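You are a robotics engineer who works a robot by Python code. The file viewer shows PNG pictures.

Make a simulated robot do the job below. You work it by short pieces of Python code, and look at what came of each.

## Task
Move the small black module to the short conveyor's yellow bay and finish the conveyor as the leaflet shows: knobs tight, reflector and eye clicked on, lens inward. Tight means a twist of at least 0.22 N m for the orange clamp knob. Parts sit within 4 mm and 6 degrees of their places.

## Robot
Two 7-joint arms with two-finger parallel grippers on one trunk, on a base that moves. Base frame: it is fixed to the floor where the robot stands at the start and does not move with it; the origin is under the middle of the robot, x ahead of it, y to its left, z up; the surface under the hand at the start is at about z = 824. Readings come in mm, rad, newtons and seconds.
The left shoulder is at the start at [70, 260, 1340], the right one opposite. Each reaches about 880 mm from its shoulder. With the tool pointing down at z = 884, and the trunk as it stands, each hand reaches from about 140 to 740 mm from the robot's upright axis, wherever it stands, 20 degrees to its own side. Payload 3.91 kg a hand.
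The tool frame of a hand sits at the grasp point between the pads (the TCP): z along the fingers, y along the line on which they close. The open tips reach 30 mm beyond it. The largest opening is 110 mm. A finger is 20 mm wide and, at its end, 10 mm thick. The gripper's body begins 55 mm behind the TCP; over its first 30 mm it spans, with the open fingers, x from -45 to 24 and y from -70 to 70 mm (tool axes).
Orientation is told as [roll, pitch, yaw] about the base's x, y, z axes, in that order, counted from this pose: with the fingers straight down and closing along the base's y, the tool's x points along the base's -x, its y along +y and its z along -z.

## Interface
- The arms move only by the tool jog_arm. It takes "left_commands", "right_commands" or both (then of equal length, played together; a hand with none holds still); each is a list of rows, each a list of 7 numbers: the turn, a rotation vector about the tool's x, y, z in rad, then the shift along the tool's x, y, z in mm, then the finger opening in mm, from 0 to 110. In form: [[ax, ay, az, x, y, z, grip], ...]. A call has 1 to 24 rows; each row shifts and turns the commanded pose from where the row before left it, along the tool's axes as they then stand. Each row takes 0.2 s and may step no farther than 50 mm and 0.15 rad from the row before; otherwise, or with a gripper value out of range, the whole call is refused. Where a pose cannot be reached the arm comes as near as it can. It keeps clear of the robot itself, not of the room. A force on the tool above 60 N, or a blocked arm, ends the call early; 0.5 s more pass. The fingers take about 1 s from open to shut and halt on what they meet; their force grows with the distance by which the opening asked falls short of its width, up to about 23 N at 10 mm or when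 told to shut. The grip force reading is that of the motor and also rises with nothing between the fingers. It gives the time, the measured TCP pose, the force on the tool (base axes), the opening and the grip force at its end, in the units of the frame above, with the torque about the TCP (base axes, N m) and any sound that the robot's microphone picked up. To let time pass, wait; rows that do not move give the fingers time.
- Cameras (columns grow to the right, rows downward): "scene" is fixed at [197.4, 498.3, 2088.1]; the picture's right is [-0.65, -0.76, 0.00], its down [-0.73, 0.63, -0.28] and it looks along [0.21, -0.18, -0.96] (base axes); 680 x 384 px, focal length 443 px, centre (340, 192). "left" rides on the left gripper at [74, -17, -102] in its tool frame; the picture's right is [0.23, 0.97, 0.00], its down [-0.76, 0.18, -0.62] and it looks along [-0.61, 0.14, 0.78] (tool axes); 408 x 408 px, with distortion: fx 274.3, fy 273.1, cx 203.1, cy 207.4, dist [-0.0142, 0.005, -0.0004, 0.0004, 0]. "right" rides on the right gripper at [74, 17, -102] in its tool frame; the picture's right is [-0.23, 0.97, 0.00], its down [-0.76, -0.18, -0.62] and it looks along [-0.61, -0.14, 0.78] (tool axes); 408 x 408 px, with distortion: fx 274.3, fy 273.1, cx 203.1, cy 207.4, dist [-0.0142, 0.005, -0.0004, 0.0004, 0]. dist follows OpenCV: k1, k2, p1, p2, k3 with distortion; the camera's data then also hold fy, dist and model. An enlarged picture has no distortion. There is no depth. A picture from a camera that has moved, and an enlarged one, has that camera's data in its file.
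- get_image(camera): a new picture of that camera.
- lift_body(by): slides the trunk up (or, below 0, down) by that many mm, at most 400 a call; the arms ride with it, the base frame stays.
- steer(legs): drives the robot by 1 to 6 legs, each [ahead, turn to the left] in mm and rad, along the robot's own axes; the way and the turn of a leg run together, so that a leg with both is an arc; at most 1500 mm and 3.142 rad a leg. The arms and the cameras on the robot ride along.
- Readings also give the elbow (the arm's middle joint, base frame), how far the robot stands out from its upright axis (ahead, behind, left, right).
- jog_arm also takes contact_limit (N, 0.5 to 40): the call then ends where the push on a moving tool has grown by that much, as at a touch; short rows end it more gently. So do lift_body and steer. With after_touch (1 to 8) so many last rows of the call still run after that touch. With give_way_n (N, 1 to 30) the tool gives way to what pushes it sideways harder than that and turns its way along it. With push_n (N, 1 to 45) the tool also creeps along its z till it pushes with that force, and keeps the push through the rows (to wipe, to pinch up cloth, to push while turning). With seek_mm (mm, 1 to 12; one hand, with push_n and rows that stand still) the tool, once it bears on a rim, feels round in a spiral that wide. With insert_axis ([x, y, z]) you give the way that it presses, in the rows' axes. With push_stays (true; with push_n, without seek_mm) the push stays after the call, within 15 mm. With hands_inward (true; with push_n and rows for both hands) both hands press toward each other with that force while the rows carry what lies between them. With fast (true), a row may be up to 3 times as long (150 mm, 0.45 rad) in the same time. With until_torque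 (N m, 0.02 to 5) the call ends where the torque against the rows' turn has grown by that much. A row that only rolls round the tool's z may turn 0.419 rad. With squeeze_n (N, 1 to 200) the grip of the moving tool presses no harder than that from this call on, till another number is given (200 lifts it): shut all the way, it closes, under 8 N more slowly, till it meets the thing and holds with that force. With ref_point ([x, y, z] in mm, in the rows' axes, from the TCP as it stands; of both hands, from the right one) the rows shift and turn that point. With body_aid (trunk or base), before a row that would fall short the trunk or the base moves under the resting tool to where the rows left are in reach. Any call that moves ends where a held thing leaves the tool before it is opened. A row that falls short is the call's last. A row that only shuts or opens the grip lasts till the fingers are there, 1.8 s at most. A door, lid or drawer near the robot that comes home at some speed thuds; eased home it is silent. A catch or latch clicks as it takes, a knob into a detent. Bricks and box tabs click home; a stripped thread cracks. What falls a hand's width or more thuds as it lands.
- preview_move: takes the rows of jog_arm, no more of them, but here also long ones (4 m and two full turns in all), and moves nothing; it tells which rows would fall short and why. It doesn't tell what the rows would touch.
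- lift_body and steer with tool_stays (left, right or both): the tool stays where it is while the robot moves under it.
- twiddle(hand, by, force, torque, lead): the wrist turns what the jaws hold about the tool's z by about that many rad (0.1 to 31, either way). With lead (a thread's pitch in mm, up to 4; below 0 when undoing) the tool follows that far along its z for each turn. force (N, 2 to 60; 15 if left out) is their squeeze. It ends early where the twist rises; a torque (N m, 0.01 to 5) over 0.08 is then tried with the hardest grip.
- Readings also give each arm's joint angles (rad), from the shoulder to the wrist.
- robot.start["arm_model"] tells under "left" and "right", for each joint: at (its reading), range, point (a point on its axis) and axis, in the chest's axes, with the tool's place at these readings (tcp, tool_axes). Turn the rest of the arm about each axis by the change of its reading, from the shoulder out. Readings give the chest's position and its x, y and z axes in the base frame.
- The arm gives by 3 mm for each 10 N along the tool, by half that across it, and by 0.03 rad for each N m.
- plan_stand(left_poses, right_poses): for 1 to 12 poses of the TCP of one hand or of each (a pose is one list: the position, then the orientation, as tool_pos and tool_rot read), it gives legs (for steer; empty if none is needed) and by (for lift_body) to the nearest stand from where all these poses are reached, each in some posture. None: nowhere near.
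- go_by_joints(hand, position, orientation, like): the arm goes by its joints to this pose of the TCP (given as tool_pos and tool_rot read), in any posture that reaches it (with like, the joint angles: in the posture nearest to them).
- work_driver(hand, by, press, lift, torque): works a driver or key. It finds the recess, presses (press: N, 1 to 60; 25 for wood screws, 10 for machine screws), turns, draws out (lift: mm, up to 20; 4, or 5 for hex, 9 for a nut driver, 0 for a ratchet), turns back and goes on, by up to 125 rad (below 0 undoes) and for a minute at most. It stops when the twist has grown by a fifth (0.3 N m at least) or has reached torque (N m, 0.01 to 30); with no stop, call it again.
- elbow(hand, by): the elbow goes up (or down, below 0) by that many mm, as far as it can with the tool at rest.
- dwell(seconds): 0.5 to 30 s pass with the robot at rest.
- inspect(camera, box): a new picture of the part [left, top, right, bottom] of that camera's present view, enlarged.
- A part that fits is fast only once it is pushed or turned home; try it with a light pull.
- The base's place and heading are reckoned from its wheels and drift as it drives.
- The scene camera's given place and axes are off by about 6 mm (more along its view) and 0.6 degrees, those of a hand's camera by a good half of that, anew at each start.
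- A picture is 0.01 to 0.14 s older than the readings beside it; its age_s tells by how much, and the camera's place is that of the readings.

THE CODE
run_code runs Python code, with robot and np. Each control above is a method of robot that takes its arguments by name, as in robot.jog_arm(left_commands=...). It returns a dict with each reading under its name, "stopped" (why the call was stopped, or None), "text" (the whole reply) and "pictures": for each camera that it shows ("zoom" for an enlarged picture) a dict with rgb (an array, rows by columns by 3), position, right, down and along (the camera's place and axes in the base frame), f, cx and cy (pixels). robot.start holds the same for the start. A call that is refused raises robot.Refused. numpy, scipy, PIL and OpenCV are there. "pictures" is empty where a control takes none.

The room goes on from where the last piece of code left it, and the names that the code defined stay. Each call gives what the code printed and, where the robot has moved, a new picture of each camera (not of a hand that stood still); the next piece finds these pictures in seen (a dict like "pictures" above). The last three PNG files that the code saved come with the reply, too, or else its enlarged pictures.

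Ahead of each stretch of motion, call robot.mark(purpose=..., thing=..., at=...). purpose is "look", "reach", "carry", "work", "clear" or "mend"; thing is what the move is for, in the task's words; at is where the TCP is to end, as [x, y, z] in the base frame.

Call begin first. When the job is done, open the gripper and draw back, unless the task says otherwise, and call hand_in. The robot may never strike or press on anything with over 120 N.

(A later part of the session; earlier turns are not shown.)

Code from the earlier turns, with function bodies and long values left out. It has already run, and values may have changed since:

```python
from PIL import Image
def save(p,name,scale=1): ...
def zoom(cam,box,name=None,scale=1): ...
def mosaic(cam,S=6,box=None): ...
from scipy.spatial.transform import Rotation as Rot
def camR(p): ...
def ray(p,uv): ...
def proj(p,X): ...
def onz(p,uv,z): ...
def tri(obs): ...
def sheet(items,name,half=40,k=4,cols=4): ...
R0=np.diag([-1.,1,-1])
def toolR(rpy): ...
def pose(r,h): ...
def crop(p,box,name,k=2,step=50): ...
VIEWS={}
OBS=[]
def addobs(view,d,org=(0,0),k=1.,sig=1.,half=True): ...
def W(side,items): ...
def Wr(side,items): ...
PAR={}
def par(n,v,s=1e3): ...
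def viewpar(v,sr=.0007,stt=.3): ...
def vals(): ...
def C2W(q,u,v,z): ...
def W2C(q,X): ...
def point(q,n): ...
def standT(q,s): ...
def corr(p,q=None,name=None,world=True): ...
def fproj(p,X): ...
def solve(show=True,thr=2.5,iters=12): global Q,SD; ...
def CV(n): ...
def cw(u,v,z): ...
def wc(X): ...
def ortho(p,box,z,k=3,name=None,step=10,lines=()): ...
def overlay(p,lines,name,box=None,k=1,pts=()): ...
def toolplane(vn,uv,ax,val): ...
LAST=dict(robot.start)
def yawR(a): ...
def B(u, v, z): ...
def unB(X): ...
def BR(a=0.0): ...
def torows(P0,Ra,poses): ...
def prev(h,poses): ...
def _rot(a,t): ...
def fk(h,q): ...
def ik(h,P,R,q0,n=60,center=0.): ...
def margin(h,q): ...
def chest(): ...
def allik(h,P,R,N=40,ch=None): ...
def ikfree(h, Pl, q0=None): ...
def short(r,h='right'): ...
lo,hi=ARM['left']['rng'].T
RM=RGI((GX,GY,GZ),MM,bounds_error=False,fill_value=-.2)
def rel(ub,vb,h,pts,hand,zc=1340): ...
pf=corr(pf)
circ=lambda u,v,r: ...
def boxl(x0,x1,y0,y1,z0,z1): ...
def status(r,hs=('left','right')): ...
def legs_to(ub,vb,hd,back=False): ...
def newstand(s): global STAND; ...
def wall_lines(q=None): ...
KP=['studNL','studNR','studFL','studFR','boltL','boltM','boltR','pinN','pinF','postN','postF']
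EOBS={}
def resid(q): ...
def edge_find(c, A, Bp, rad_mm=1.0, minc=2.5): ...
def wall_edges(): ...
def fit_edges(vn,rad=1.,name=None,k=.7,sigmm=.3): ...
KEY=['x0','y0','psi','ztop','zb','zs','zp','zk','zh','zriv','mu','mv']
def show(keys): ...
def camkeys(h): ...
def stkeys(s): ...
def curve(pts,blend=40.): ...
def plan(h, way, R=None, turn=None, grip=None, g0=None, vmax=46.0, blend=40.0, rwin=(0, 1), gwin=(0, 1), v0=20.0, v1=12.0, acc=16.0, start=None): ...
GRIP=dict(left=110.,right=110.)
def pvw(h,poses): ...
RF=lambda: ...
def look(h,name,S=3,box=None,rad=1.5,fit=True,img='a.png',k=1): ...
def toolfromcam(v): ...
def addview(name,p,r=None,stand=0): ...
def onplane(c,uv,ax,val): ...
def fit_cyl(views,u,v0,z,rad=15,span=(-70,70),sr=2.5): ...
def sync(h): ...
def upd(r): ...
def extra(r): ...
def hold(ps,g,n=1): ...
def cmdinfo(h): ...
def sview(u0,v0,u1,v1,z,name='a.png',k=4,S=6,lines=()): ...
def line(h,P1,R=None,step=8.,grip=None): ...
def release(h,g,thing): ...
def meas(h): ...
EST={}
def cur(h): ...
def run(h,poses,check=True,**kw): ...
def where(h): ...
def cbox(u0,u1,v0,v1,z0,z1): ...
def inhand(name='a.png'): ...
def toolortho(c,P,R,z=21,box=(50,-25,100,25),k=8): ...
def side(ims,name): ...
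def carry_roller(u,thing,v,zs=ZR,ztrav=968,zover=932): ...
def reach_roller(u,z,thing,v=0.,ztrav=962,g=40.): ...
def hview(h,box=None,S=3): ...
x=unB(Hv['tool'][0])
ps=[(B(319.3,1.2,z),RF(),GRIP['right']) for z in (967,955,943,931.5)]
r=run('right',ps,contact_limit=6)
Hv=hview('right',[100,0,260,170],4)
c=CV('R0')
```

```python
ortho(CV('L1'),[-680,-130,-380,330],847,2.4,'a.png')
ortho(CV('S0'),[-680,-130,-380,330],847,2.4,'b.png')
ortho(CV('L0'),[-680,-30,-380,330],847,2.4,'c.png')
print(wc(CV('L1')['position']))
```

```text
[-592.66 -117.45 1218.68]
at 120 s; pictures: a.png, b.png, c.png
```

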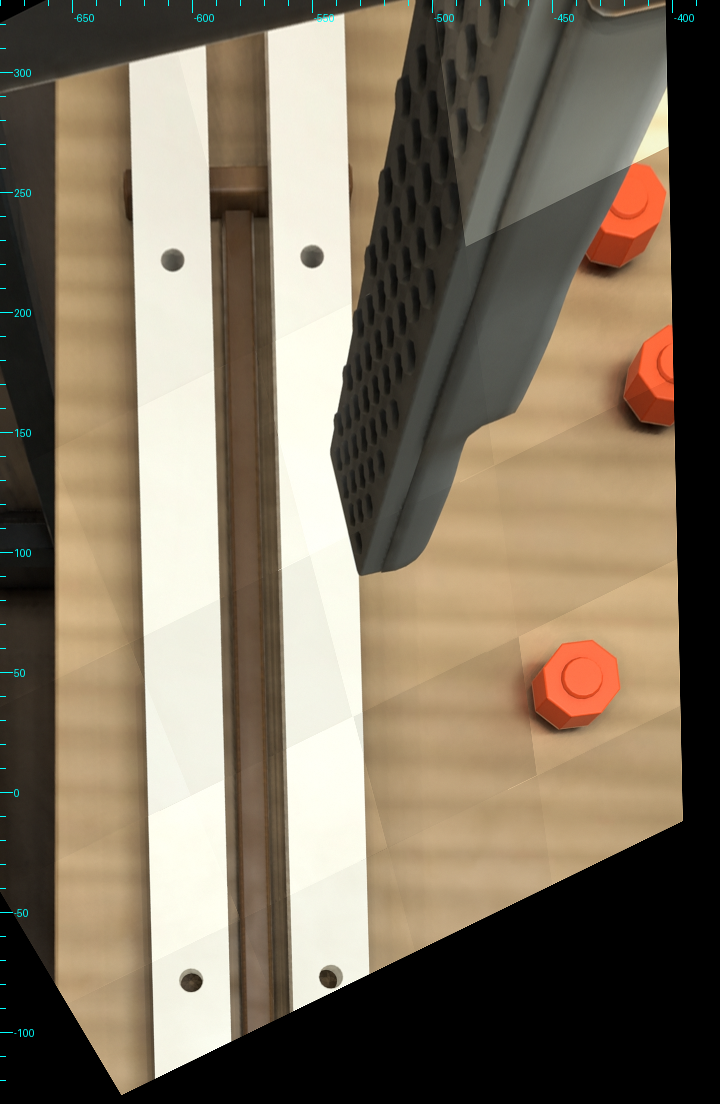

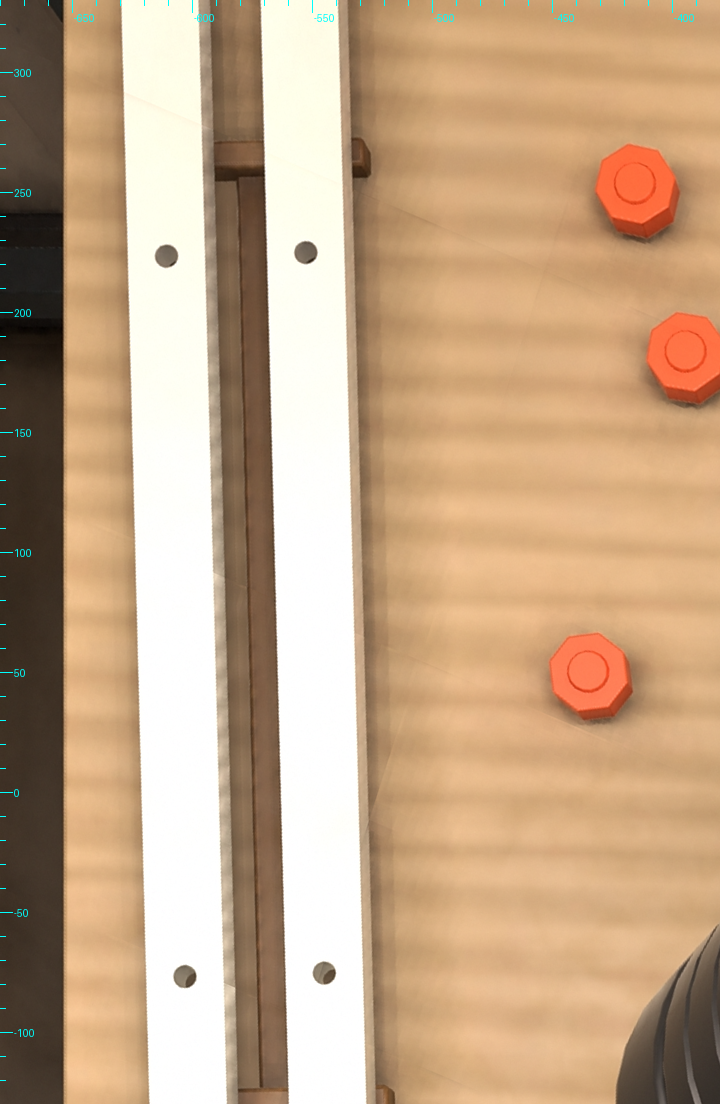

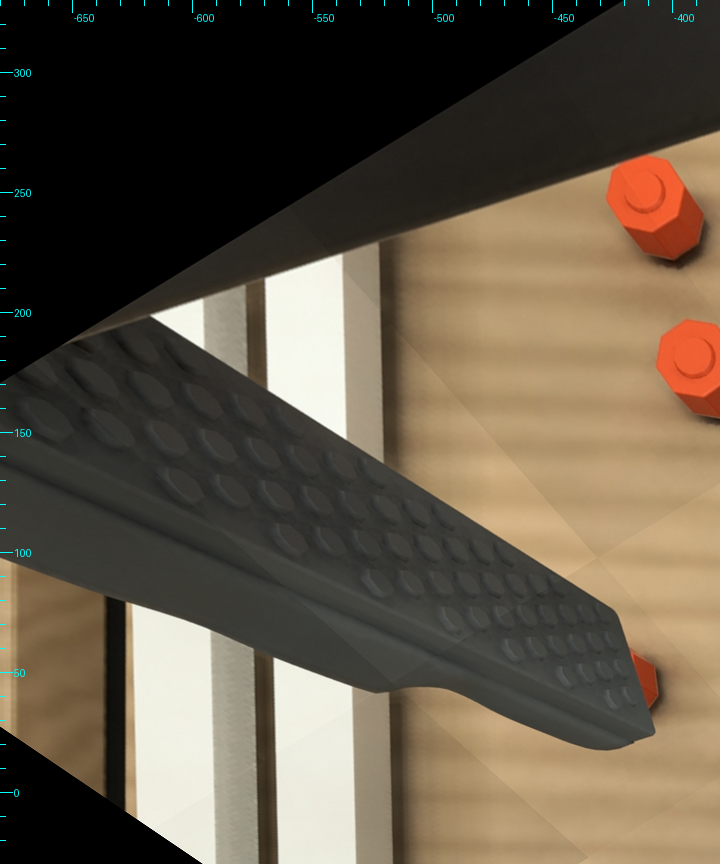

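```python
T45=[(-546,74,863),(-604,72,863),(-604,72,975),(0,104,930),(0,-104,930),(0,-104,975),(-275,255,854),(-413,250,854),(-392,180,854),(-436,48,854),(-436,48,970)]+[(u,v,z) for u in (-150,150) for v in (-104,104) for z in (948,972)]
T6=[(-325,368,875),(-513,395,880),(-513,395,990),(250,146,960),(250,146,990),(250,-146,955),(250,-146,990)]
x,y,a=LAST['robot x, y, heading']; b0=unB([x,y,0]); h0=np.degrees(a+Q['st1r']-Q['psi']-np.pi/2); print(b0,h0,LAST['chest position'])
for zc in (1340,1360,1380,1400):
    res=[]
    for ub in range(-380,-199,10):
        for vb in range(-480,-329,10):
            for h in range(-70,-39,2):
                res.append((RM(rel(ub,vb,np.radians(h),T45,'left',zc).clip([-1e4,-1e4,-520],1e4)).min(),ub,vb,h))
    res.sort(reverse=True); print(zc,[(round(float(a[0]),2),)+a[1:] for a in res[:8]])
    res=[]
    for ub in range(-260,-59,10):
        for vb in range(-440,-299,10):
            for h in range(-76,-45,2):
                res.append((RM(rel(ub,vb,np.radians(h),T6,'left',zc).clip([-1e4,-1e4,-520],1e4)).min(),ub,vb,h))
    res.sort(reverse=True); print('   T6',[(round(float(a[0]),2),)+a[1:] for a in res[:8]])
```

```text
[-126.29 -431.07   -0.03] 12.849628447373304 [91.3, 460.7, 1339.3]
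1340 [(0.1, -220, -450, -40), (0.1, -230, -430, -40), (0.1, -230, -450, -42), (0.1, -240, -430, -42), (0.1, -240, -450, -44), (0.1, -250, -450, -46), (0.09, -250, -440, -44), (0.09, -210, -460, -40)]
   T6 [(0.3, -170, -370, -62), (0.3, -160, -380, -62), (0.3, -170, -380, -62), (0.3, -180, -380, -62), (0.3, -190, -380, -62), (0.3, -160, -370, -62), (0.3, -200, -370, -64), (0.3, -180, -390, -62)]
1360 [(0.13, -240, -440, -44), (0.13, -250, -440, -46), (0.12, -260, -440, -48), (0.12, -200, -470, -40), (0.12, -270, -440, -50), (0.12, -360, -460, -70), (0.12, -210, -450, -40), (0.12, -210, -470, -42)]
   T6 [(0.3, -170, -370, -62), (0.3, -160, -380, -62), (0.3, -170, -380, -62), (0.3, -180, -380, -62), (0.3, -190, -380, -62), (0.3, -180, -390, -62), (0.3, -190, -380, -64), (0.3, -190, -390, -64)]
1380 [(0.16, -230, -440, -44), (0.15, -240, -440, -46), (0.15, -250, -440, -48), (0.15, -270, -430, -50), (0.15, -350, -470, -70), (0.15, -260, -440, -50), (0.15, -270, -440, -52), (0.15, -260, -430, -48)]
   T6 [(0.3, -180, -380, -62), (0.3, -170, -370, -62), (0.3, -170, -380, -62), (0.3, -180, -390, -62), (0.3, -190, -380, -62), (0.3, -160, -380, -62), (0.3, -190, -380, -64), (0.3, -160, -370, -62)]
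1400 [(0.2, -260, -430, -50), (0.2, -250, -430, -48), (0.2, -270, -430, -52), (0.19, -340, -480, -70), (0.19, -240, -450, -48), (0.19, -250, -420, -48), (0.19, -280, -430, -54), (0.19, -260, -420, -50)]
   T6 [(0.3, -170, -380, -62), (0.3, -180, -390, -62), (0.3, -170, -370, -62), (0.3, -180, -380, -62), (0.3, -190, -380, -62), (0.3, -160, -380, -62), (0.3, -190, -380, -64), (0.3, -160, -370, -62)]
at 120 s; pictures: none, as the robot has not moved
```

```python
def exact(ub,vb,h,T,zc):
    out=[];qs=[]
    for P in rel(ub,vb,np.radians(h),T,'left',zc):
        q,e,pts,Rr=ikfree('left',P); out.append(np.minimum(q-lo,hi-q)[:6].min() if e<1 else -e/100)
        # yaw (conveyor frame, BR angle) at q7=0
        D=Rr@R0.T; qs.append(np.degrees(np.arctan2(D[1,0],D[0,0]))+h)
    return np.array(out),(np.array(qs)+180)%360-180
for s in [(-258,-432,-50),(-330,-470,-68),(-300,-450,-60),(-345,-450,-68)]:
    for zc in (1375,1400):
        m,y=exact(*s,T45,zc); print(s,zc,m)
    print('   yaw at q7=0',y.round())
for s in [(-170,-380,-62),(-165,-402,-68),(-180,-385,-68)]:
    for zc in (1375,1400):
        m,y=exact(*s,T6,zc); print(s,zc,m,y.round())
```

```text
(-258, -432, -50) 1375 [0.6  0.69 0.44 0.36 0.35 0.35 0.54 0.71 0.74 0.46 0.15 0.18 0.12 0.34 0.32 0.28 0.28 0.35 0.36]
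(-258, -432, -50) 1400 [0.67 0.74 0.49 0.37 0.35 0.35 0.59 0.76 0.79 0.54 0.21 0.25 0.19 0.36 0.34 0.27 0.28 0.24 0.35]
   yaw at q7=0 [-143. -140. -134.  168.  130.  124. -152. -144. -153. -154. -164.  114.  110.  165.  162.  148.  145.  172.  175.]
(-330, -470, -68) 1375 [0.65 0.67 0.21 0.37 0.36 0.34 0.71 0.84 0.84 0.49 0.2  0.18 0.11 0.35 0.3  0.34 0.34 0.41 0.36]
(-330, -470, -68) 1400 [0.71 0.7  0.14 0.4  0.37 0.35 0.76 0.85 0.85 0.57 0.25 0.25 0.18 0.4  0.35 0.35 0.34 0.3  0.41]
   yaw at q7=0 [-155. -154. -132.  169.  131.  125. -158. -156. -161. -161. -163.  118.  113.  168.  165.  147.  144.  174.  176.]
(-300, -450, -60) 1375 [0.61 0.67 0.34 0.36 0.36 0.35 0.62 0.86 0.81 0.46 0.16 0.18 0.11 0.34 0.31 0.34 0.34 0.39 0.35]
(-300, -450, -60) 1400 [0.68 0.71 0.24 0.38 0.36 0.35 0.67 0.89 0.88 0.54 0.22 0.25 0.18 0.38 0.34 0.34 0.34 0.28 0.39]
   yaw at q7=0 [-149. -147. -134.  168.  130.  124. -156. -150. -157. -158. -164.  115.  110.  165.  163.  147.  144.  173.  175.]
(-345, -450, -68) 1375 [0.58 0.67 0.19 0.37 0.36 0.35 0.69 0.85 0.78 0.44 0.14 0.19 0.13 0.34 0.3  0.34 0.34 0.36 0.37]
(-345, -450, -68) 1400 [0.65 0.7  0.12 0.39 0.37 0.35 0.74 0.86 0.85 0.52 0.2  0.26 0.2  0.39 0.34 0.35 0.34 0.24 0.35]
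   yaw at q7=0 [-154. -153. -133.  166.  129.  123. -161. -158. -163. -163. -166.  113.  109.  163.  161.  147.  144.  170.  173.]
(-170, -380, -62) 1375 [0.85 0.74 0.52 0.34 0.33 0.34 0.34] [-146. -158. -127.  165.  162.  122.  118.]
(-170, -380, -62) 1400 [0.86 0.61 0.47 0.35 0.34 0.33 0.34] [-146. -158. -137.  168.  165.  125.  121.]
(-165, -402, -68) 1375 [0.78 0.33 0.04 0.34 0.32 0.35 0.35] [-152. -149. -130.  165.  162.  119.  115.]
(-165, -402, -68) 1400 [ 0.8  -0.24 -1.15  0.36  0.34  0.35  0.35] [-154. -150.  -84.  167.  164.  122.  117.]
(-180, -385, -68) 1375 [0.78 0.59 0.23 0.34 0.32 0.35 0.35] [-153. -173. -124.  163.  161.  119.  115.]
(-180, -385, -68) 1400 [0.8  0.49 0.06 0.36 0.34 0.35 0.35] [-154. -160. -107.  166.  163.  122.  118.]
at 120 s; pictures: none, as the robot has not moved
```

```python
release('right',32,'yellow end stop')
c0,A0=chest(); Pk=c0+A0@[340,-330,-310]; x=unB(cur('right')[0]); print(unB(Pk))
robot.mark(purpose='clear',thing='yellow end stop',at=Pk.tolist())
ps=plan('right',[B(x[0],x[1],1000),Pk],blend=30,v0=14)
r=run('right',ps); where('right'); extra(r)
M=sview(-340,-170,340,170,888.3,'a.png',k=2.2,S=3)
```

```text
| left_mean force: [-0.04, -0.12, 0.18]
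  | right_mean force: [-0.19, -0.24, -1.07]
[ 119.26  -26.41 1029.4 ]
right t=122.6 uvz [ 119.86  -26.4  1029.59] yaw 3.1406 lean u -0.0016 v 0.0011 F [1.1, 0.3, 0.7] T [0.01, 0.03, 0.02] w 31.6 g 0.0 q [1.73, 0.95, -2.05, 2.46, -1.27, -0.21, 0.11]
at 123 s; pictures: scene, right, a.png
```

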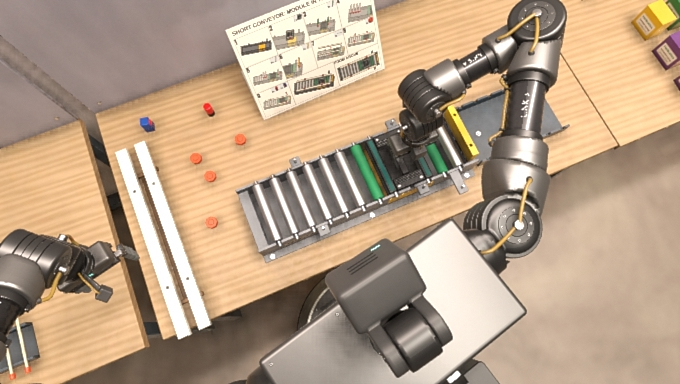

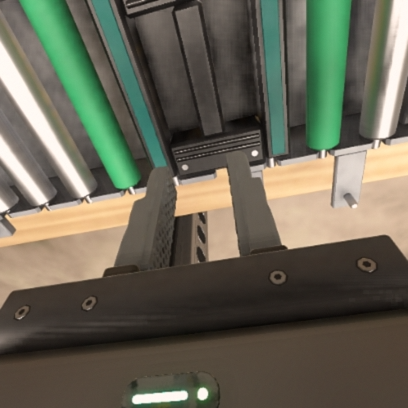

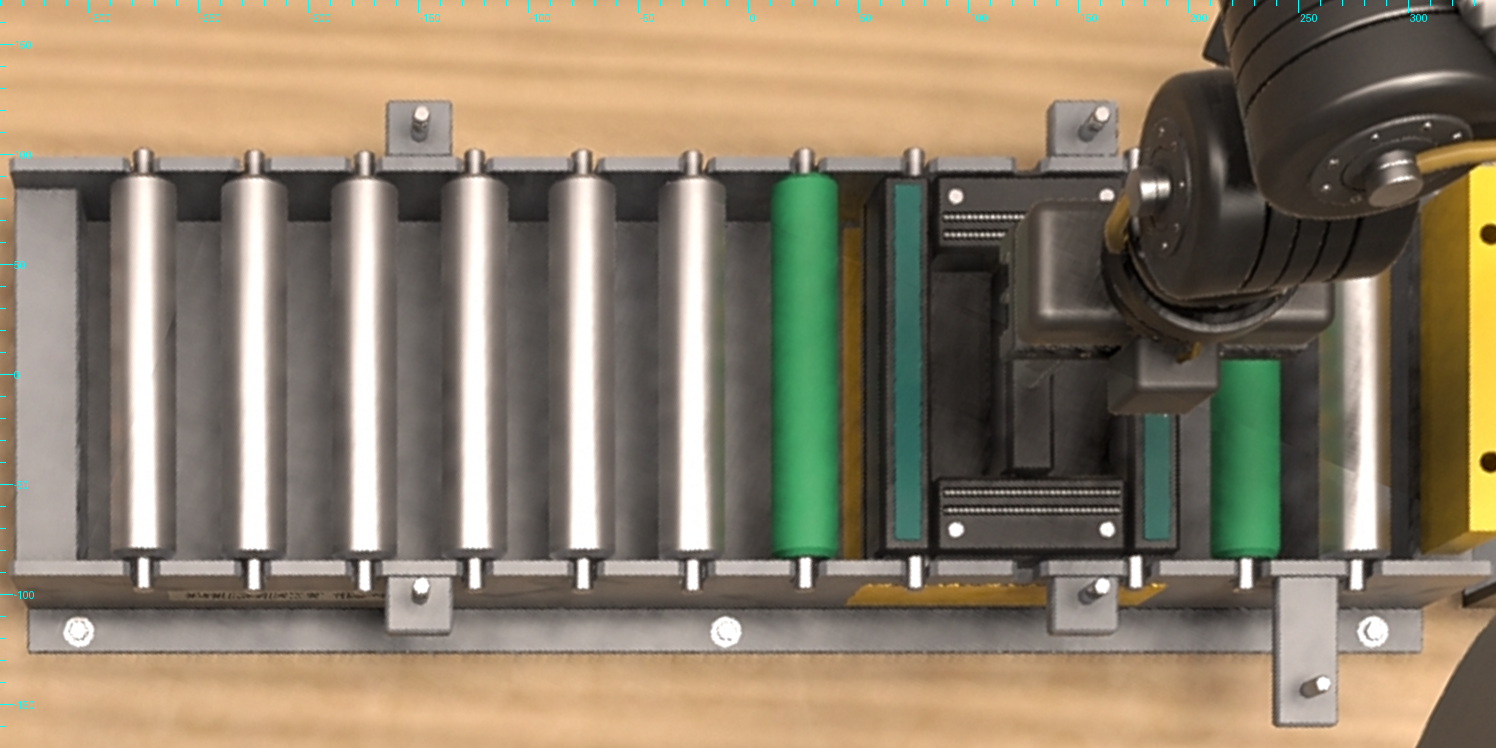

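```python
for n in ('R3','R4','R5'):
    VIEWS.pop(n,None); EOBS.pop(n,None)
    for a in 'rt':
        for i in range(3): PAR.pop(f'{n}{a}{i}',None)
MS2=mosaic('scene',box=[228,110,480,270]); addview('S2',MS2); fit_edges('S2',1.2,None)
c=CV('S2'); sheet([(c,proj(c,point(Q,n)),n) for n in ('studNL','studFL','studNR','studFR','boltL','boltM','boltR','postN')],'a.png',half=20,k=8)
robot.mark(purpose='reach',thing='guide rail',at=B(-546,74,863).tolist())
r=upd(robot.lift_body(by=50)); extra(r)
L=legs_to(-300,-450,-60,back=True); print(L)
r=upd(robot.steer(legs=L)); EST.clear(); extra(r); print(r['robot x, y, heading'],r['chest position'])
x,y,a=LAST['robot x, y, heading']; print(unB([x,y,0]),np.degrees(a+Q['st1r']-Q['psi']-np.pi/2)); where('left'); where('right')
```

```text
S2 135 edges, median |off| mm 0.17
[[0.0, -1.6865199610950024], [-174.7391813814144, 0.0], [0.0, 0.41505408530737586]]
[123.7, 633.3, -1.326] [119.0, 631.8, 1390.7]
[-299.41 -454.94   -0.03] -57.73877191274411
left t=130.8 uvz [ -96.72  141.9  1166.13] yaw -1.0097 lean u 0.0000 v -0.0001 F [0.2, 0.1, 0.6] T [0.02, 0.0, -0.01] w 109.9 g 0.1 q [-0.9, 2.38, 0.56, 1.9, -0.96, 0.29, 2.56]
right t=130.8 uvz [ 165.1  -557.75 1078.88] yaw 1.9036 lean u -0.0001 v 0.0033 F [0.5, 0.3, 0.1] T [0.04, 0.01, -0.02] w 31.6 g 0.1 q [1.74, 0.94, -2.06, 2.46, -1.27, -0.2, 0.12]
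at 131 s; pictures: scene, right, left, a.png
```

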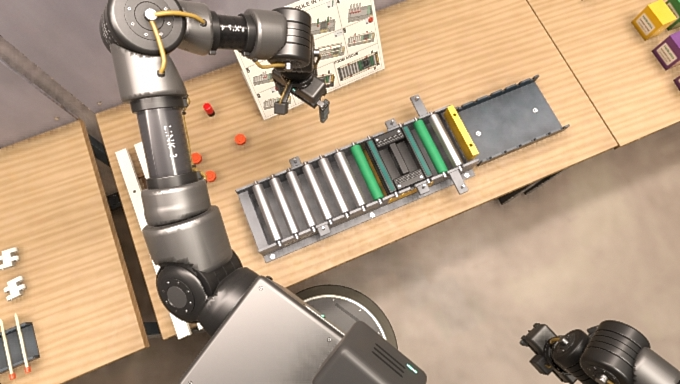

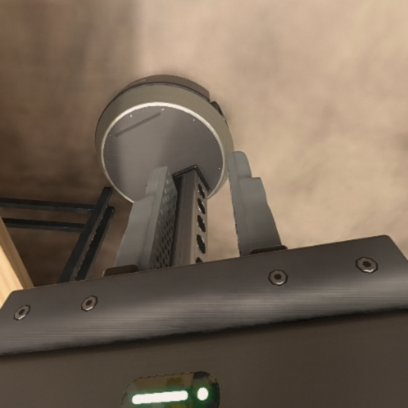

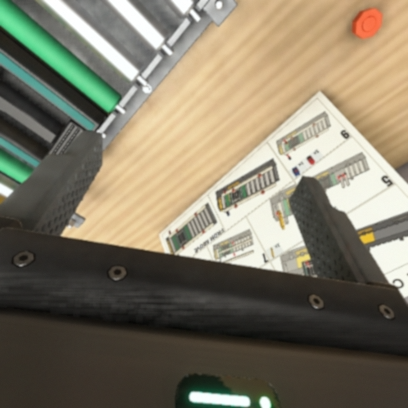

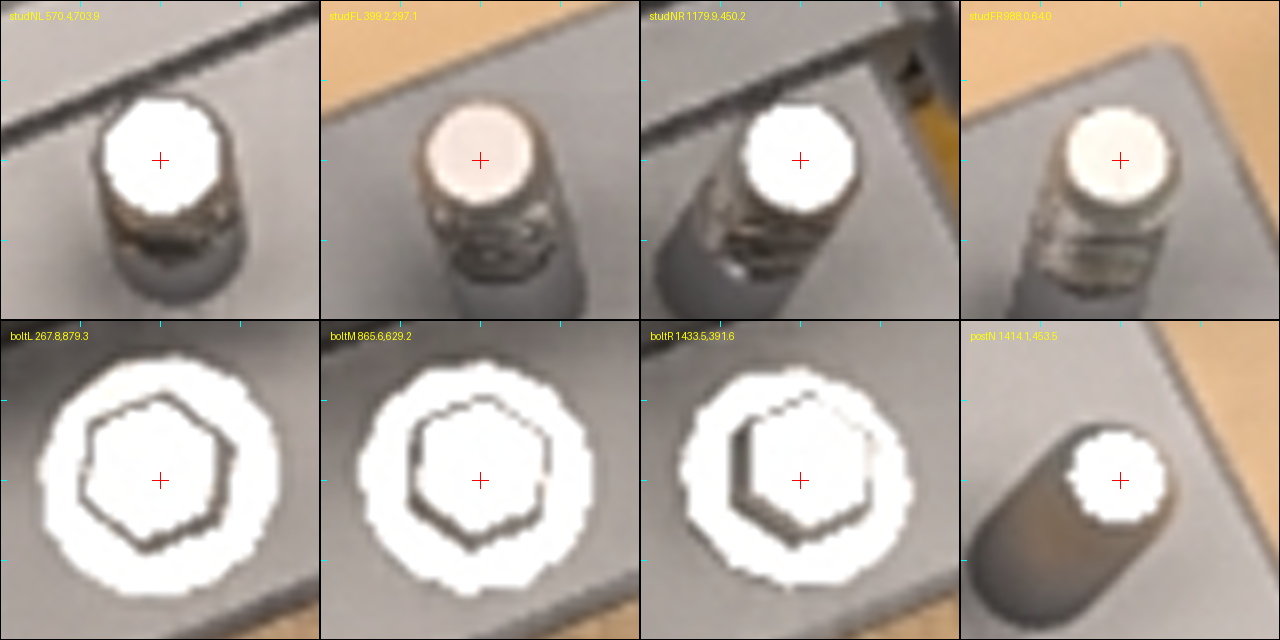

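```python
c=CV('S2')
for n,d in dict(studNL=(2,-5),studFL=(0,-7),studNR=(0,-3),studFR=(-2,-5),boltL=(0,-3),boltM=(-3,-1),boltR=(-3,-2),postN=(-2,-4)).items():
    OBS.append(('S2',n,proj(c,point(Q,n))+np.array(d)/8,.4))
newstand(2)
ML2=mosaic('left',S=5,box=[0,0,408,280]); addview('L2',ML2,LAST,2); viewpar('L2'); Q.update(vals())
overlay(CV('L2'),wall_lines(),'a.png',k=.75,pts=[point(Q,n) for n in KP+['k1','rivFL','rivFR']])
Image.fromarray(ML2['rgb'][430:1400,760:2040]).rotate(180).save('b.png')
```

```text
at 131 s; pictures: a.png, b.png
```

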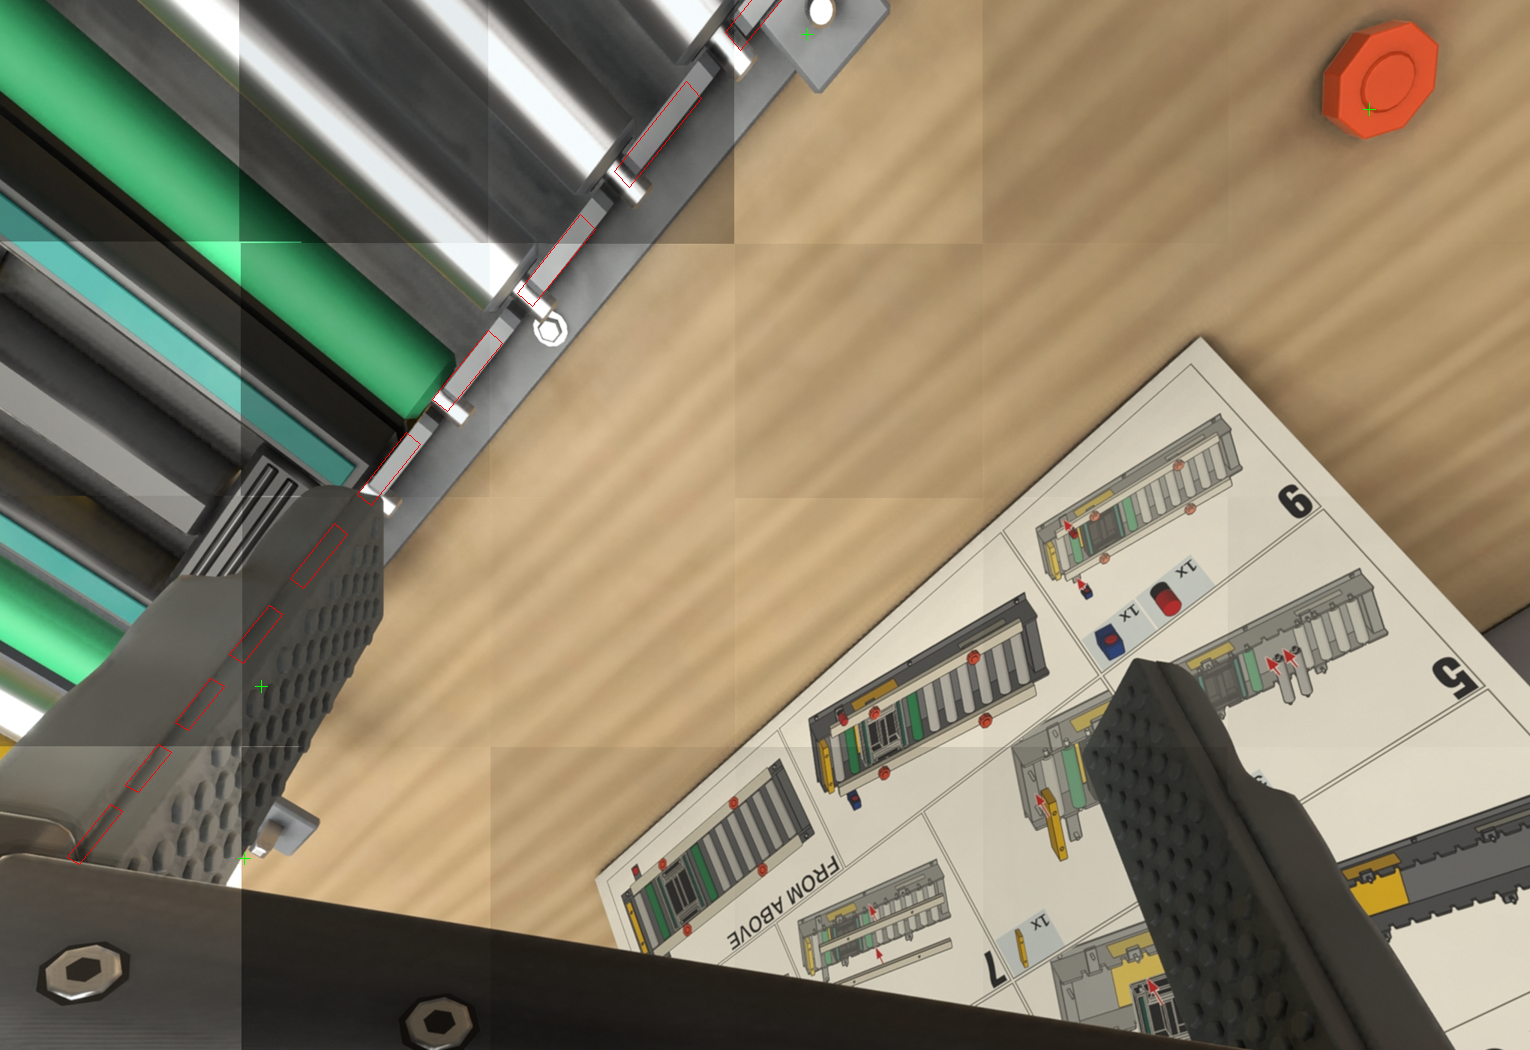

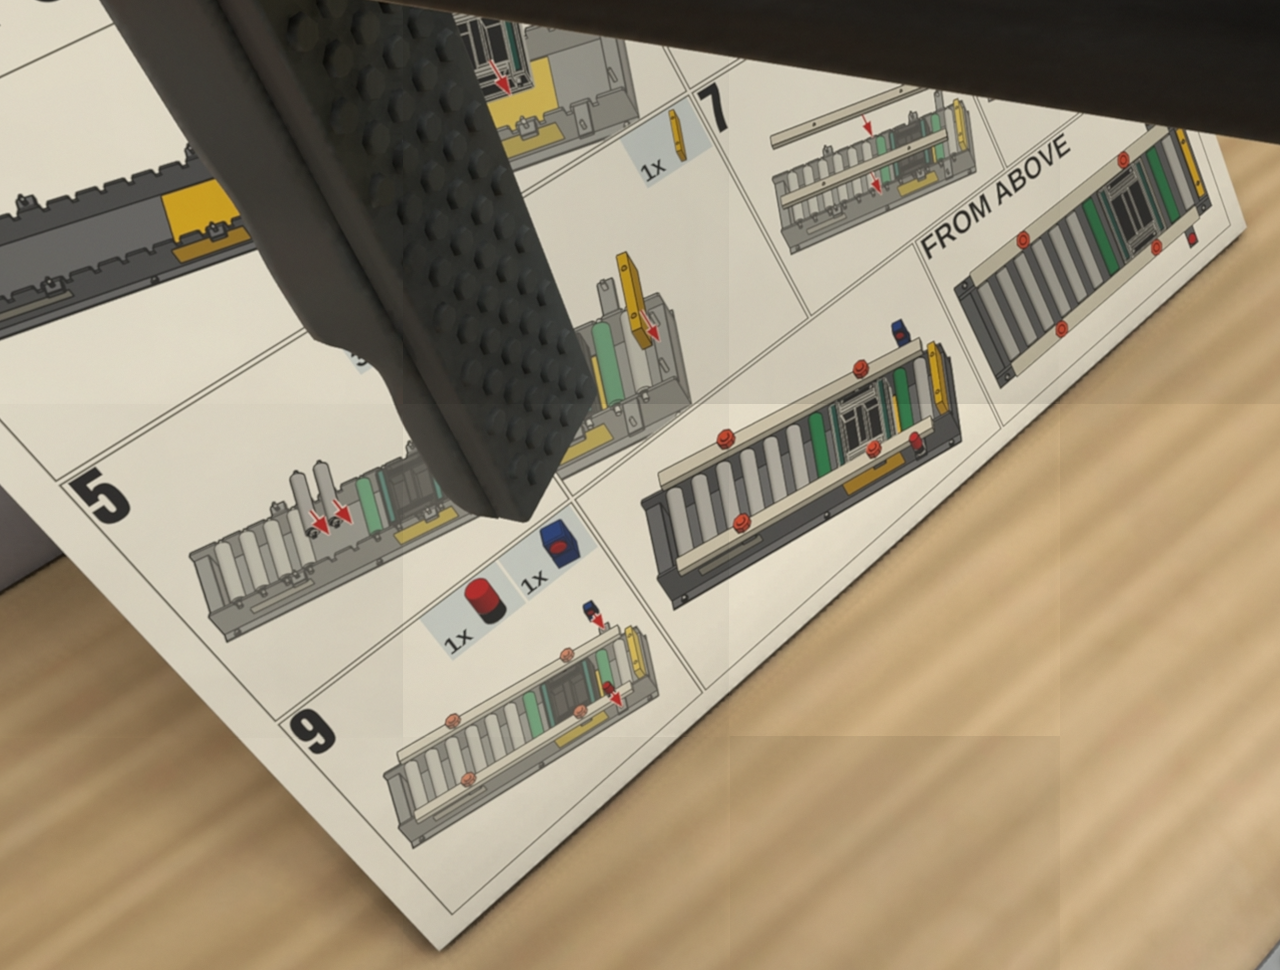

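```python
_point=point
def point(q,n):
    if n=='boltFM': return C2W(q,0,-q['vb'],q['zb'])
    if n[:2] in('rA','rB'):
        s=1 if n[2]=='f' else -1; a=q[n[:2]+'a']
        return C2W(q,q[n[:2]+'u']-s*150*np.sin(a),q[n[:2]+'v']+s*150*np.cos(a),q['zr'])
    return _point(q,n)
for n,v in dict(rAu=-548,rAv=74,rAa=.026,rBu=-606,rBv=72,rBa=.026,zr=847).items(): par(n,v,1e3 if n[-1]!='a' else .1)
X4=cw(-436,49,840); par('k4x',X4[0]);par('k4y',X4[1]); Q.update(vals())
def fromortho(vn,d,box,z,k,sig):
    c=CV(vn)
    for n,(a,b) in d.items(): OBS.append((vn,n,proj(c,cw(box[0]+a/k,box[3]-b/k,z)),sig))
bx=[-680,-130,-380,330]
fromortho('L1',dict(rBf=(172.5,260),rAf=(312,256.5),rBn=(191,980),rAn=(331,976),k4=(582,677.5)),bx,847,2.4,2.)
fromortho('S0',dict(rBf=(166,256),rAf=(305.5,252.5),rBn=(184.5,976.5),rAn=(324,972.5),k4=(587.5,671)),bx,847,2.4,.6)
addobs('L2',dict(studFL=(821,11),k1=(1389,81),postF=(258,852),boltFM=(549,329)),k=.75,sig=1.5)
solve(False); fit_edges('L2',1.2,'a.png',k=.75); solve(False); show(KEY+camkeys('left')+camkeys('scene')+stkeys(2)+['rAu','rAv','rAa','rBu','rBv','rBa','zr'])
for n in ('k1','k2','k3','k4'): print(n,wc(point(Q,n)))
```

```text
its 2 rms 0.5242936597490913
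  out L0 wFi_3R [1.63 3.7 ]
  out L0 wFi_3L [1.13 4.5 ]
  out L0 wFi_2R [-0.72  4.12]
  out L0 wFi_EL [0.36 3.88]
  out S0 wNo_ER [-1.69  0.64]
  out R1 studFR [-2.44  2.83]
  out R1 k2 [-0.47  4.46]
L2 27 edges, median |off| mm 0.13
its 2 rms 0.5143119816850833
  out L0 wFi_3R [1.64 3.71]
  out L0 wFi_3L [1.15 4.51]
  out L0 wFi_2R [-0.71  4.14]
  out L0 wFi_EL [0.38 3.9 ]
  out S0 wNo_ER [-1.69  0.64]
  out R1 studFR [-2.44  2.83]
  out R1 k2 [-0.48  4.41]
x0=452.44~0.48; y0=206.46~0.42; psi=-1.886~0.001; ztop=900.41~0.67; zb=823.65~0.72; zs=925.33~0.69; zp=910.68~0.73; zk=840.38~0.89; zh=869.87~0.82; zriv=900.71~1.1; mu=-175~0.1; mv=0.30743~0.34; leftr0=-0.00041676~0.0012; leftr1=-0.0055921~0.0012; leftr2=-0.0017442~0.00097; leftt0=0.82326~0.23; leftt1=-2.179~0.36; leftt2=-3.9697~0.6; scener0=-0.0046988~0.00082; scener1=0.0016329~0.00075; scener2=0.0051261~0.00099; scenet0=-0.23893~1; scenet1=0.28824~1.1; scenet2=2.7971~0.73; st2x=-8.1643~0.95; st2y=-1.3387~1; st2z=0.077846~0.36; st2r=-0.0086399~0.0014; st2a=-0.00014477~0.00048; st2b=-4.3956e-05~0.00048; rAu=-548.16~0.3; rAv=74.054~0.29; rAa=0.026311~0.0012; rBu=-606.2~0.33; rBv=72.456~0.29; rBa=0.026174~0.0012; zr=848.39~0.97
k1 [-274.27  262.49  840.38]
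k2 [-416.83  256.92  840.38]
k3 [-395.61  186.58  840.38]
k4 [-436.36   52.1   840.38]
at 131 s; pictures: a.png
```

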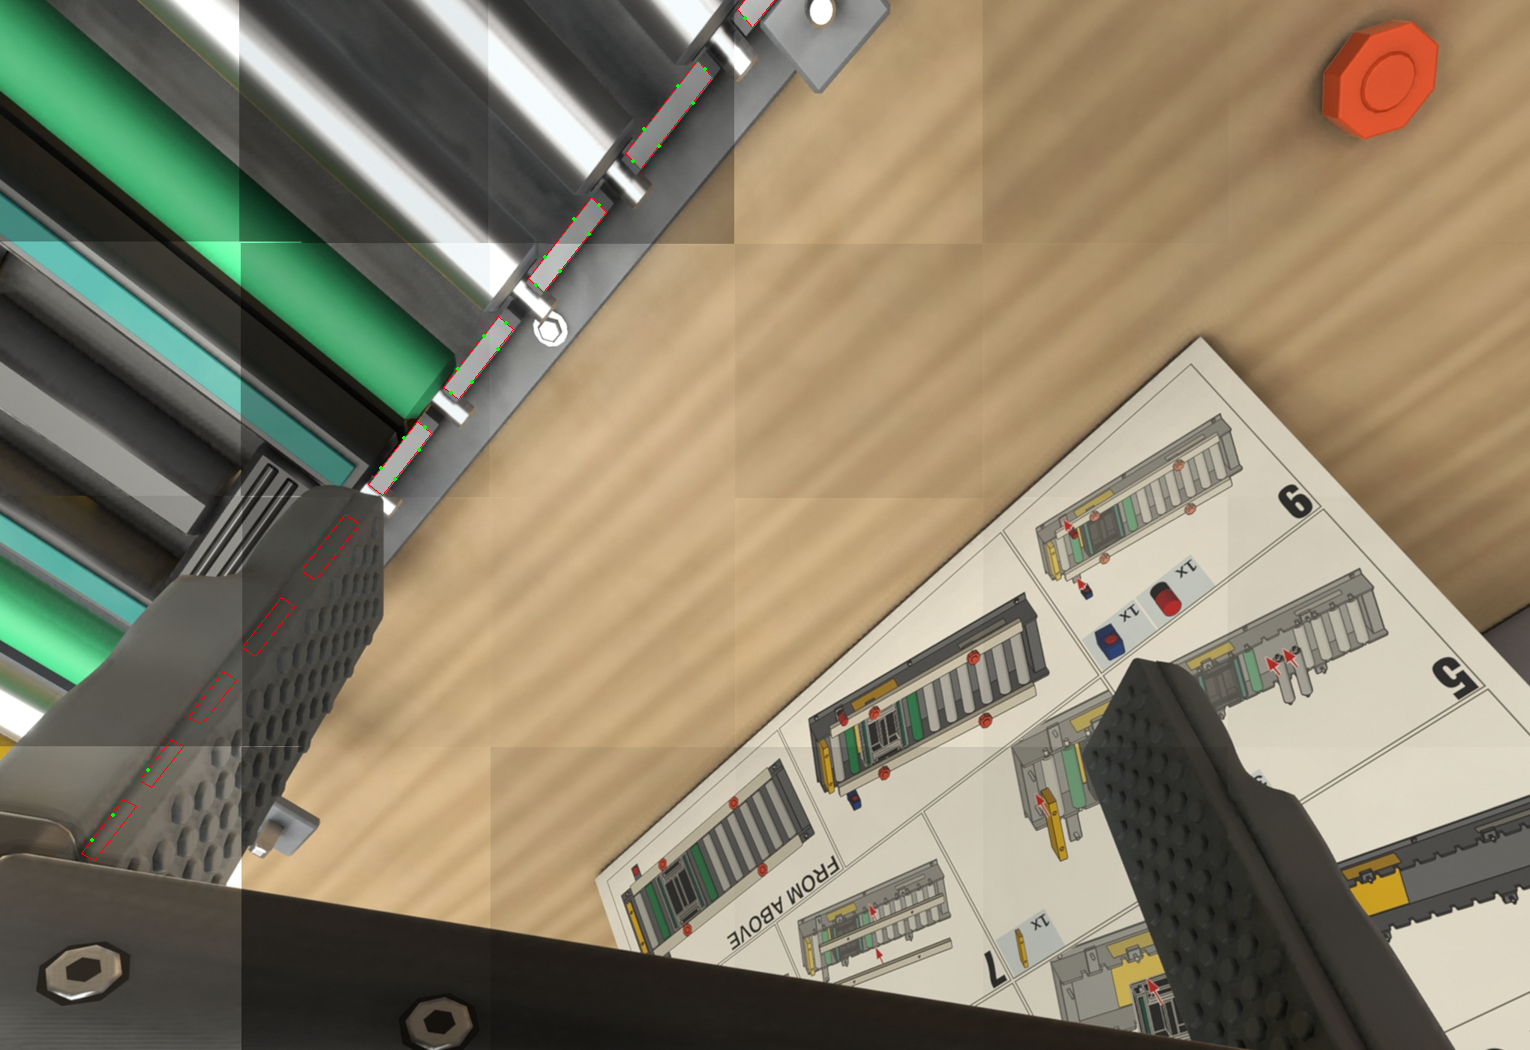

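```python
c0,A0=chest(); q0=np.array(LAST['left_joint angles'])
def rpy(R): return Rot.from_matrix(R@R0).as_euler('xyz').tolist()
CAND={}
for a in (0,np.pi):
    P=B(Q['rAu'],Q['rAv'],1020); R=BR(a+Q['rAa']); Pl=A0.T@(P-c0)
    q,e,pts,Rr=ikfree('left',Pl); D=(A0.T@R)@Rr.T; q[6]=np.arctan2(D[1,0],D[0,0]); q,e,pts=ik('left',Pl,A0.T@R,q); CAND[a]=(P,R,q)
    print(a,q,e)
    for t in np.linspace(0,1,9):
        p,Rr,pts,axs=fk('left',q0+(q-q0)*t); print('  ',unB(A0@p+c0).round(),'tool z',(A0@Rr[:,2]).round(2),'elbow',unB(A0@pts[3]+c0).round(),'wrist',unB(A0@pts[4]+c0).round())
print([onz(pf,np.array(uv),824).round() for uv in [(100,115)]], wc(onz(pf,(97,114),820)),wc(onz(pf,(240,62),820)))
```

```text
0 [ 0.93  2.09 -1.96  2.2  -0.59 -0.22  2.54] 3.4669829003776374e-07
   [ -90.  141. 1166.] tool z [ 0.  0. -1.] elbow [-300.  139. 1550.] wrist [ -99.  121. 1430.]
   [-163.  206. 1189.] tool z [ 0.14 -0.01 -0.99] elbow [-350.  127. 1585.] wrist [-160.  152. 1450.]
   [-247.  250. 1207.] tool z [ 0.24 -0.01 -0.97] elbow [-405.  112. 1607.] wrist [-232.  176. 1463.]
   [-336.  268. 1212.] tool z [ 0.29  0.01 -0.96] elbow [-462.   95. 1616.] wrist [-309.  188. 1465.]
   [-417.  262. 1198.] tool z [ 0.29  0.03 -0.96] elbow [-518.   76. 1610.] wrist [-385.  187. 1453.]
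   [-484.  234. 1166.] tool z [ 0.26  0.04 -0.97] elbow [-570.   58. 1591.] wrist [-453.  174. 1425.]
   [-529.  190. 1121.] tool z [ 0.19  0.04 -0.98] elbow [-613.   42. 1561.] wrist [-506.  151. 1384.]
   [-549.  135. 1069.] tool z [ 0.1   0.03 -0.99] elbow [-647.   30. 1523.] wrist [-541.  121. 1336.]
   [-548.   74. 1020.] tool z [-0.  0. -1.] elbow [-670.   21. 1480.] wrist [-558.   88. 1286.]
3.141592653589793 [ 0.93  2.09 -1.96  2.2  -0.59 -0.22 -0.6 ] 2.3375920356494976e-07
   [ -90.  141. 1166.] tool z [ 0.  0. -1.] elbow [-300.  139. 1550.] wrist [ -99.  121. 1430.]
   [-163.  206. 1189.] tool z [ 0.14 -0.01 -0.99] elbow [-350.  127. 1585.] wrist [-160.  152. 1450.]
   [-247.  250. 1207.] tool z [ 0.24 -0.01 -0.97] elbow [-405.  112. 1607.] wrist [-232.  176. 1463.]
   [-336.  268. 1212.] tool z [ 0.29  0.01 -0.96] elbow [-462.   95. 1616.] wrist [-309.  188. 1465.]
   [-418.  262. 1198.] tool z [ 0.29  0.03 -0.96] elbow [-518.   76. 1610.] wrist [-385.  187. 1453.]
   [-484.  234. 1166.] tool z [ 0.26  0.04 -0.97] elbow [-570.   58. 1591.] wrist [-453.  174. 1425.]
   [-529.  190. 1120.] tool z [ 0.19  0.04 -0.98] elbow [-613.   42. 1561.] wrist [-506.  151. 1384.]
   [-549.  135. 1069.] tool z [ 0.1   0.03 -0.99] elbow [-647.   30. 1523.] wrist [-541.  121. 1336.]
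   [-548.   74. 1020.] tool z [-0.  0. -1.] elbow [-670.   21. 1480.] wrist [-558.   88. 1286.]
[array([1144.,  664.,  824.])] [-658.22  524.93  820.  ] [-186.69  523.81  820.  ]
at 131 s; pictures: none, as the robot has not moved
```

```python
P,R,q=CAND[0]
robot.mark(purpose='reach',thing='first guide rail',at=B(Q['rAu'],Q['rAv'],864).tolist())
r=upd(robot.go_by_joints(hand='left',position=P.tolist(),orientation=rpy(R),like=q.tolist())); EST.clear(); extra(r); where('left'); print(r['chest position'])
ML3=mosaic('left',S=4,box=[0,0,408,272]); addview('L3',ML3,LAST,2); viewpar('L3'); Q.update(vals())
def rail_lines(n,z=None):
    a=Q[n+'a'];f=lambda s,t:cw(Q[n+'u']+t*np.cos(a)-s*np.sin(a),Q[n+'v']+t*np.sin(a)+s*np.cos(a),z or Q['zr'])
    return [[f(s,t) for s in np.linspace(-60,289,8)] for t in (-16,16)]
overlay(CV('L3'),wall_lines()[13:15]+rail_lines('rA')+rail_lines('rB'),'a.png',k=.9,pts=[point(Q,n) for n in ['k1','k2','k3','k4','rAf','rBf']])
```

```text
left t=135.3 uvz [-547.07   73.04 1020.18] yaw 0.0272 lean u -0.0011 v 0.0019 F [0.4, 0.5, 0.2] T [0.01, 0.0, -0.01] w 109.9 g 0.0 q [0.88, 2.08, -1.94, 2.21, -0.56, -0.23, 2.55]
[121.6, 634.5, 1390.9]
at 135 s; pictures: scene, left, a.png
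```

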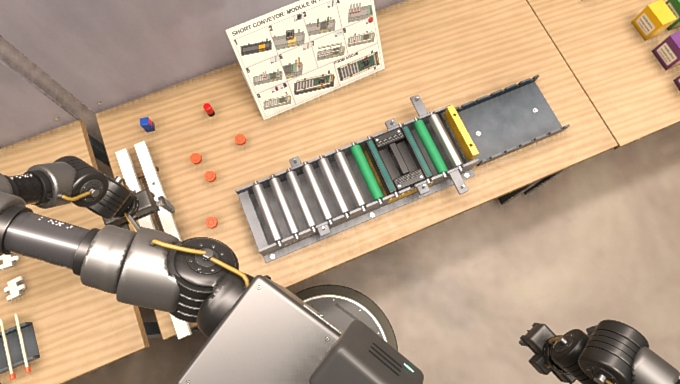

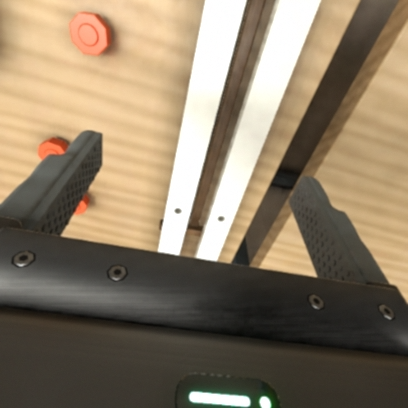

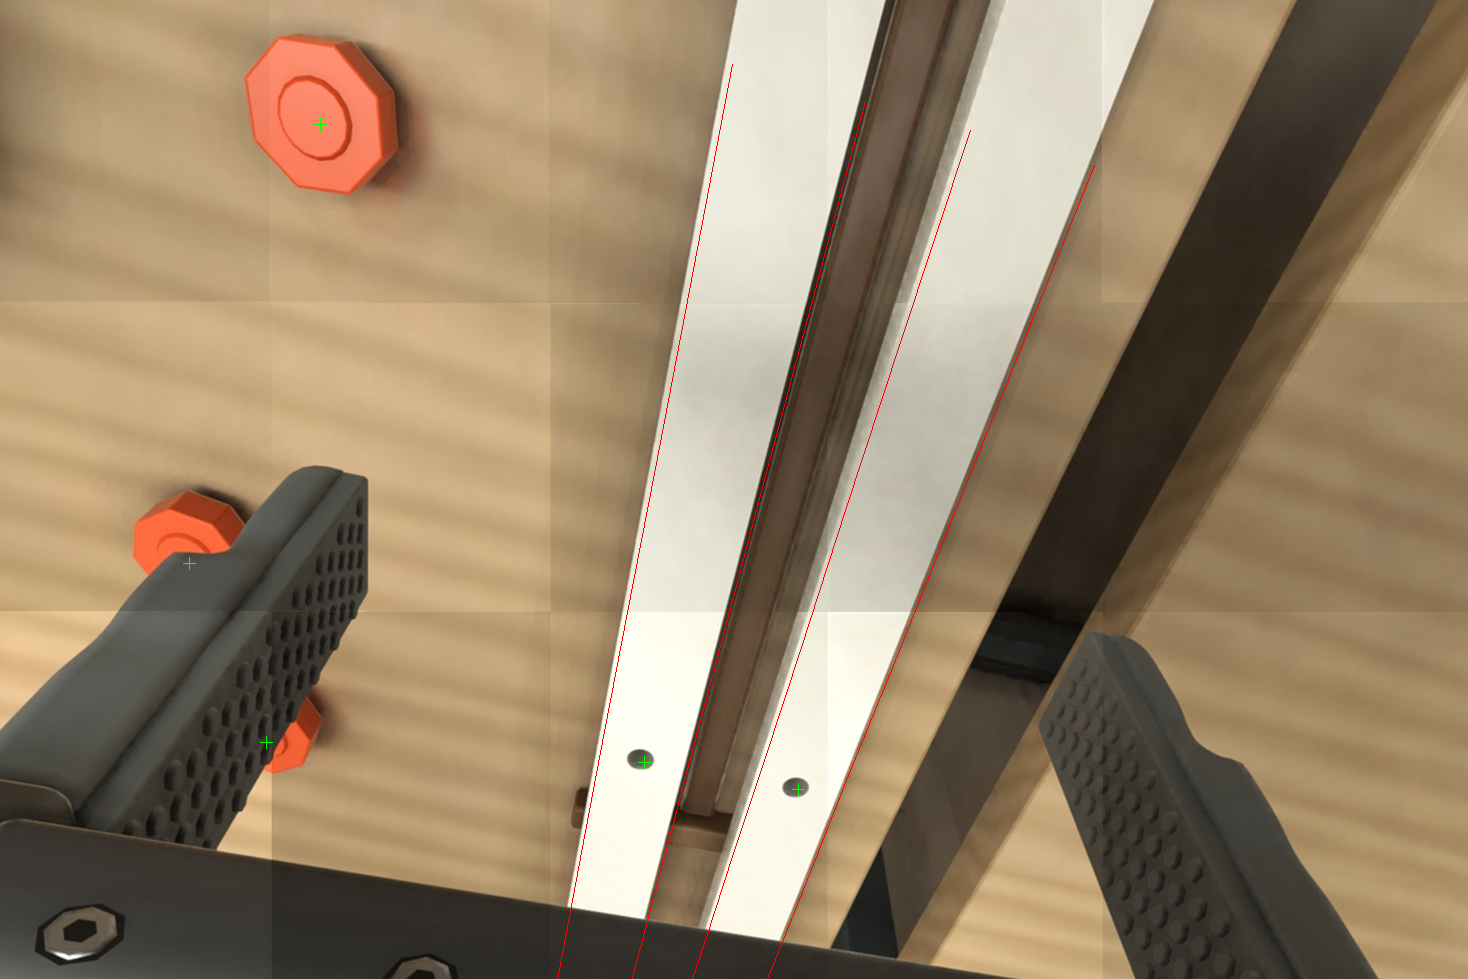

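```python
addobs('L3',dict(rAf=(640.5,759.5),rBf=(795.5,787.5),k4=(312.5,117.5)),k=.9,sig=1.)
solve(False,thr=5); show(camkeys('left')+stkeys(2)+['rAu','rAv','rAa','rBu','rBv','rBa','zr']+[f'L3{a}{i}' for a in 'rt' for i in range(3)])
where('left')
ZRL=Q['zr']+16.5
ps=plan('left',[B(Q['rAu'],Q['rAv'],905),B(Q['rAu'],Q['rAv'],ZRL)],R=BR(Q['rAa']),grip=44,gwin=(0,.6),rwin=(0,.6),v1=6,vmax=26,v0=14)
print(len(ps)); r=run('left',hold(ps,18)); where('left'); extra(r)
Hs=hview('left',[60,0,330,272],3); toolortho(corr(Hs,Q,None,False),*Hs['tool'],z=unB(meas('left')[0])[2]-Q['zr'],box=(-20,-45,90,45),k=8).save('b.png')
M=sview(-640,-100,-500,380,Q['zr'],'a.png',k=2.5,S=6)
```

```text
its 2 rms 0.5155367949958728
leftr0=-0.00082989~0.0011; leftr1=-0.0054987~0.0012; leftr2=-0.0020979~0.00089; leftt0=0.80609~0.23; leftt1=-2.2554~0.36; leftt2=-3.7926~0.6; st2x=-7.3776~0.76; st2y=-0.32884~0.86; st2z=0.02855~0.35; st2r=-0.009196~0.0012; st2a=-0.0001025~0.00047; st2b=-3.0027e-05~0.00046; rAu=-548.03~0.28; rAv=73.967~0.28; rAa=0.026445~0.0011; rBu=-606.04~0.31; rBv=72.402~0.28; rBa=0.026204~0.0011; zr=848.46~0.91; L3r0=0.00043791~0.00095; L3r1=-0.00033331~0.00094; L3r2=0.00020169~0.00091; L3t0=0.33638~0.44; L3t1=0.36545~0.43; L3t2=-0.14475~0.43
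left t=135.3 uvz [-547.92   73.56 1020.13] yaw 0.0266 lean u -0.0012 v 0.0019 F [0.4, 0.5, 0.2] T [0.01, 0.0, -0.01] w 109.9 g 0.0 q [0.88, 2.08, -1.94, 2.21, -0.56, -0.23, 2.55]
7
left t=137.6 uvz [-548.68   73.99  864.89] yaw 0.0248 lean u 0.0005 v -0.0011 F [-0.4, 0.5, 0.2] T [0.06, 0.19, 0.01] w 31.7 g 23.4 q [0.8, 1.57, -2.4, 1.86, 0.02, -0.29, 2.62]
at 138 s; pictures: scene, left, b.png, a.png
```

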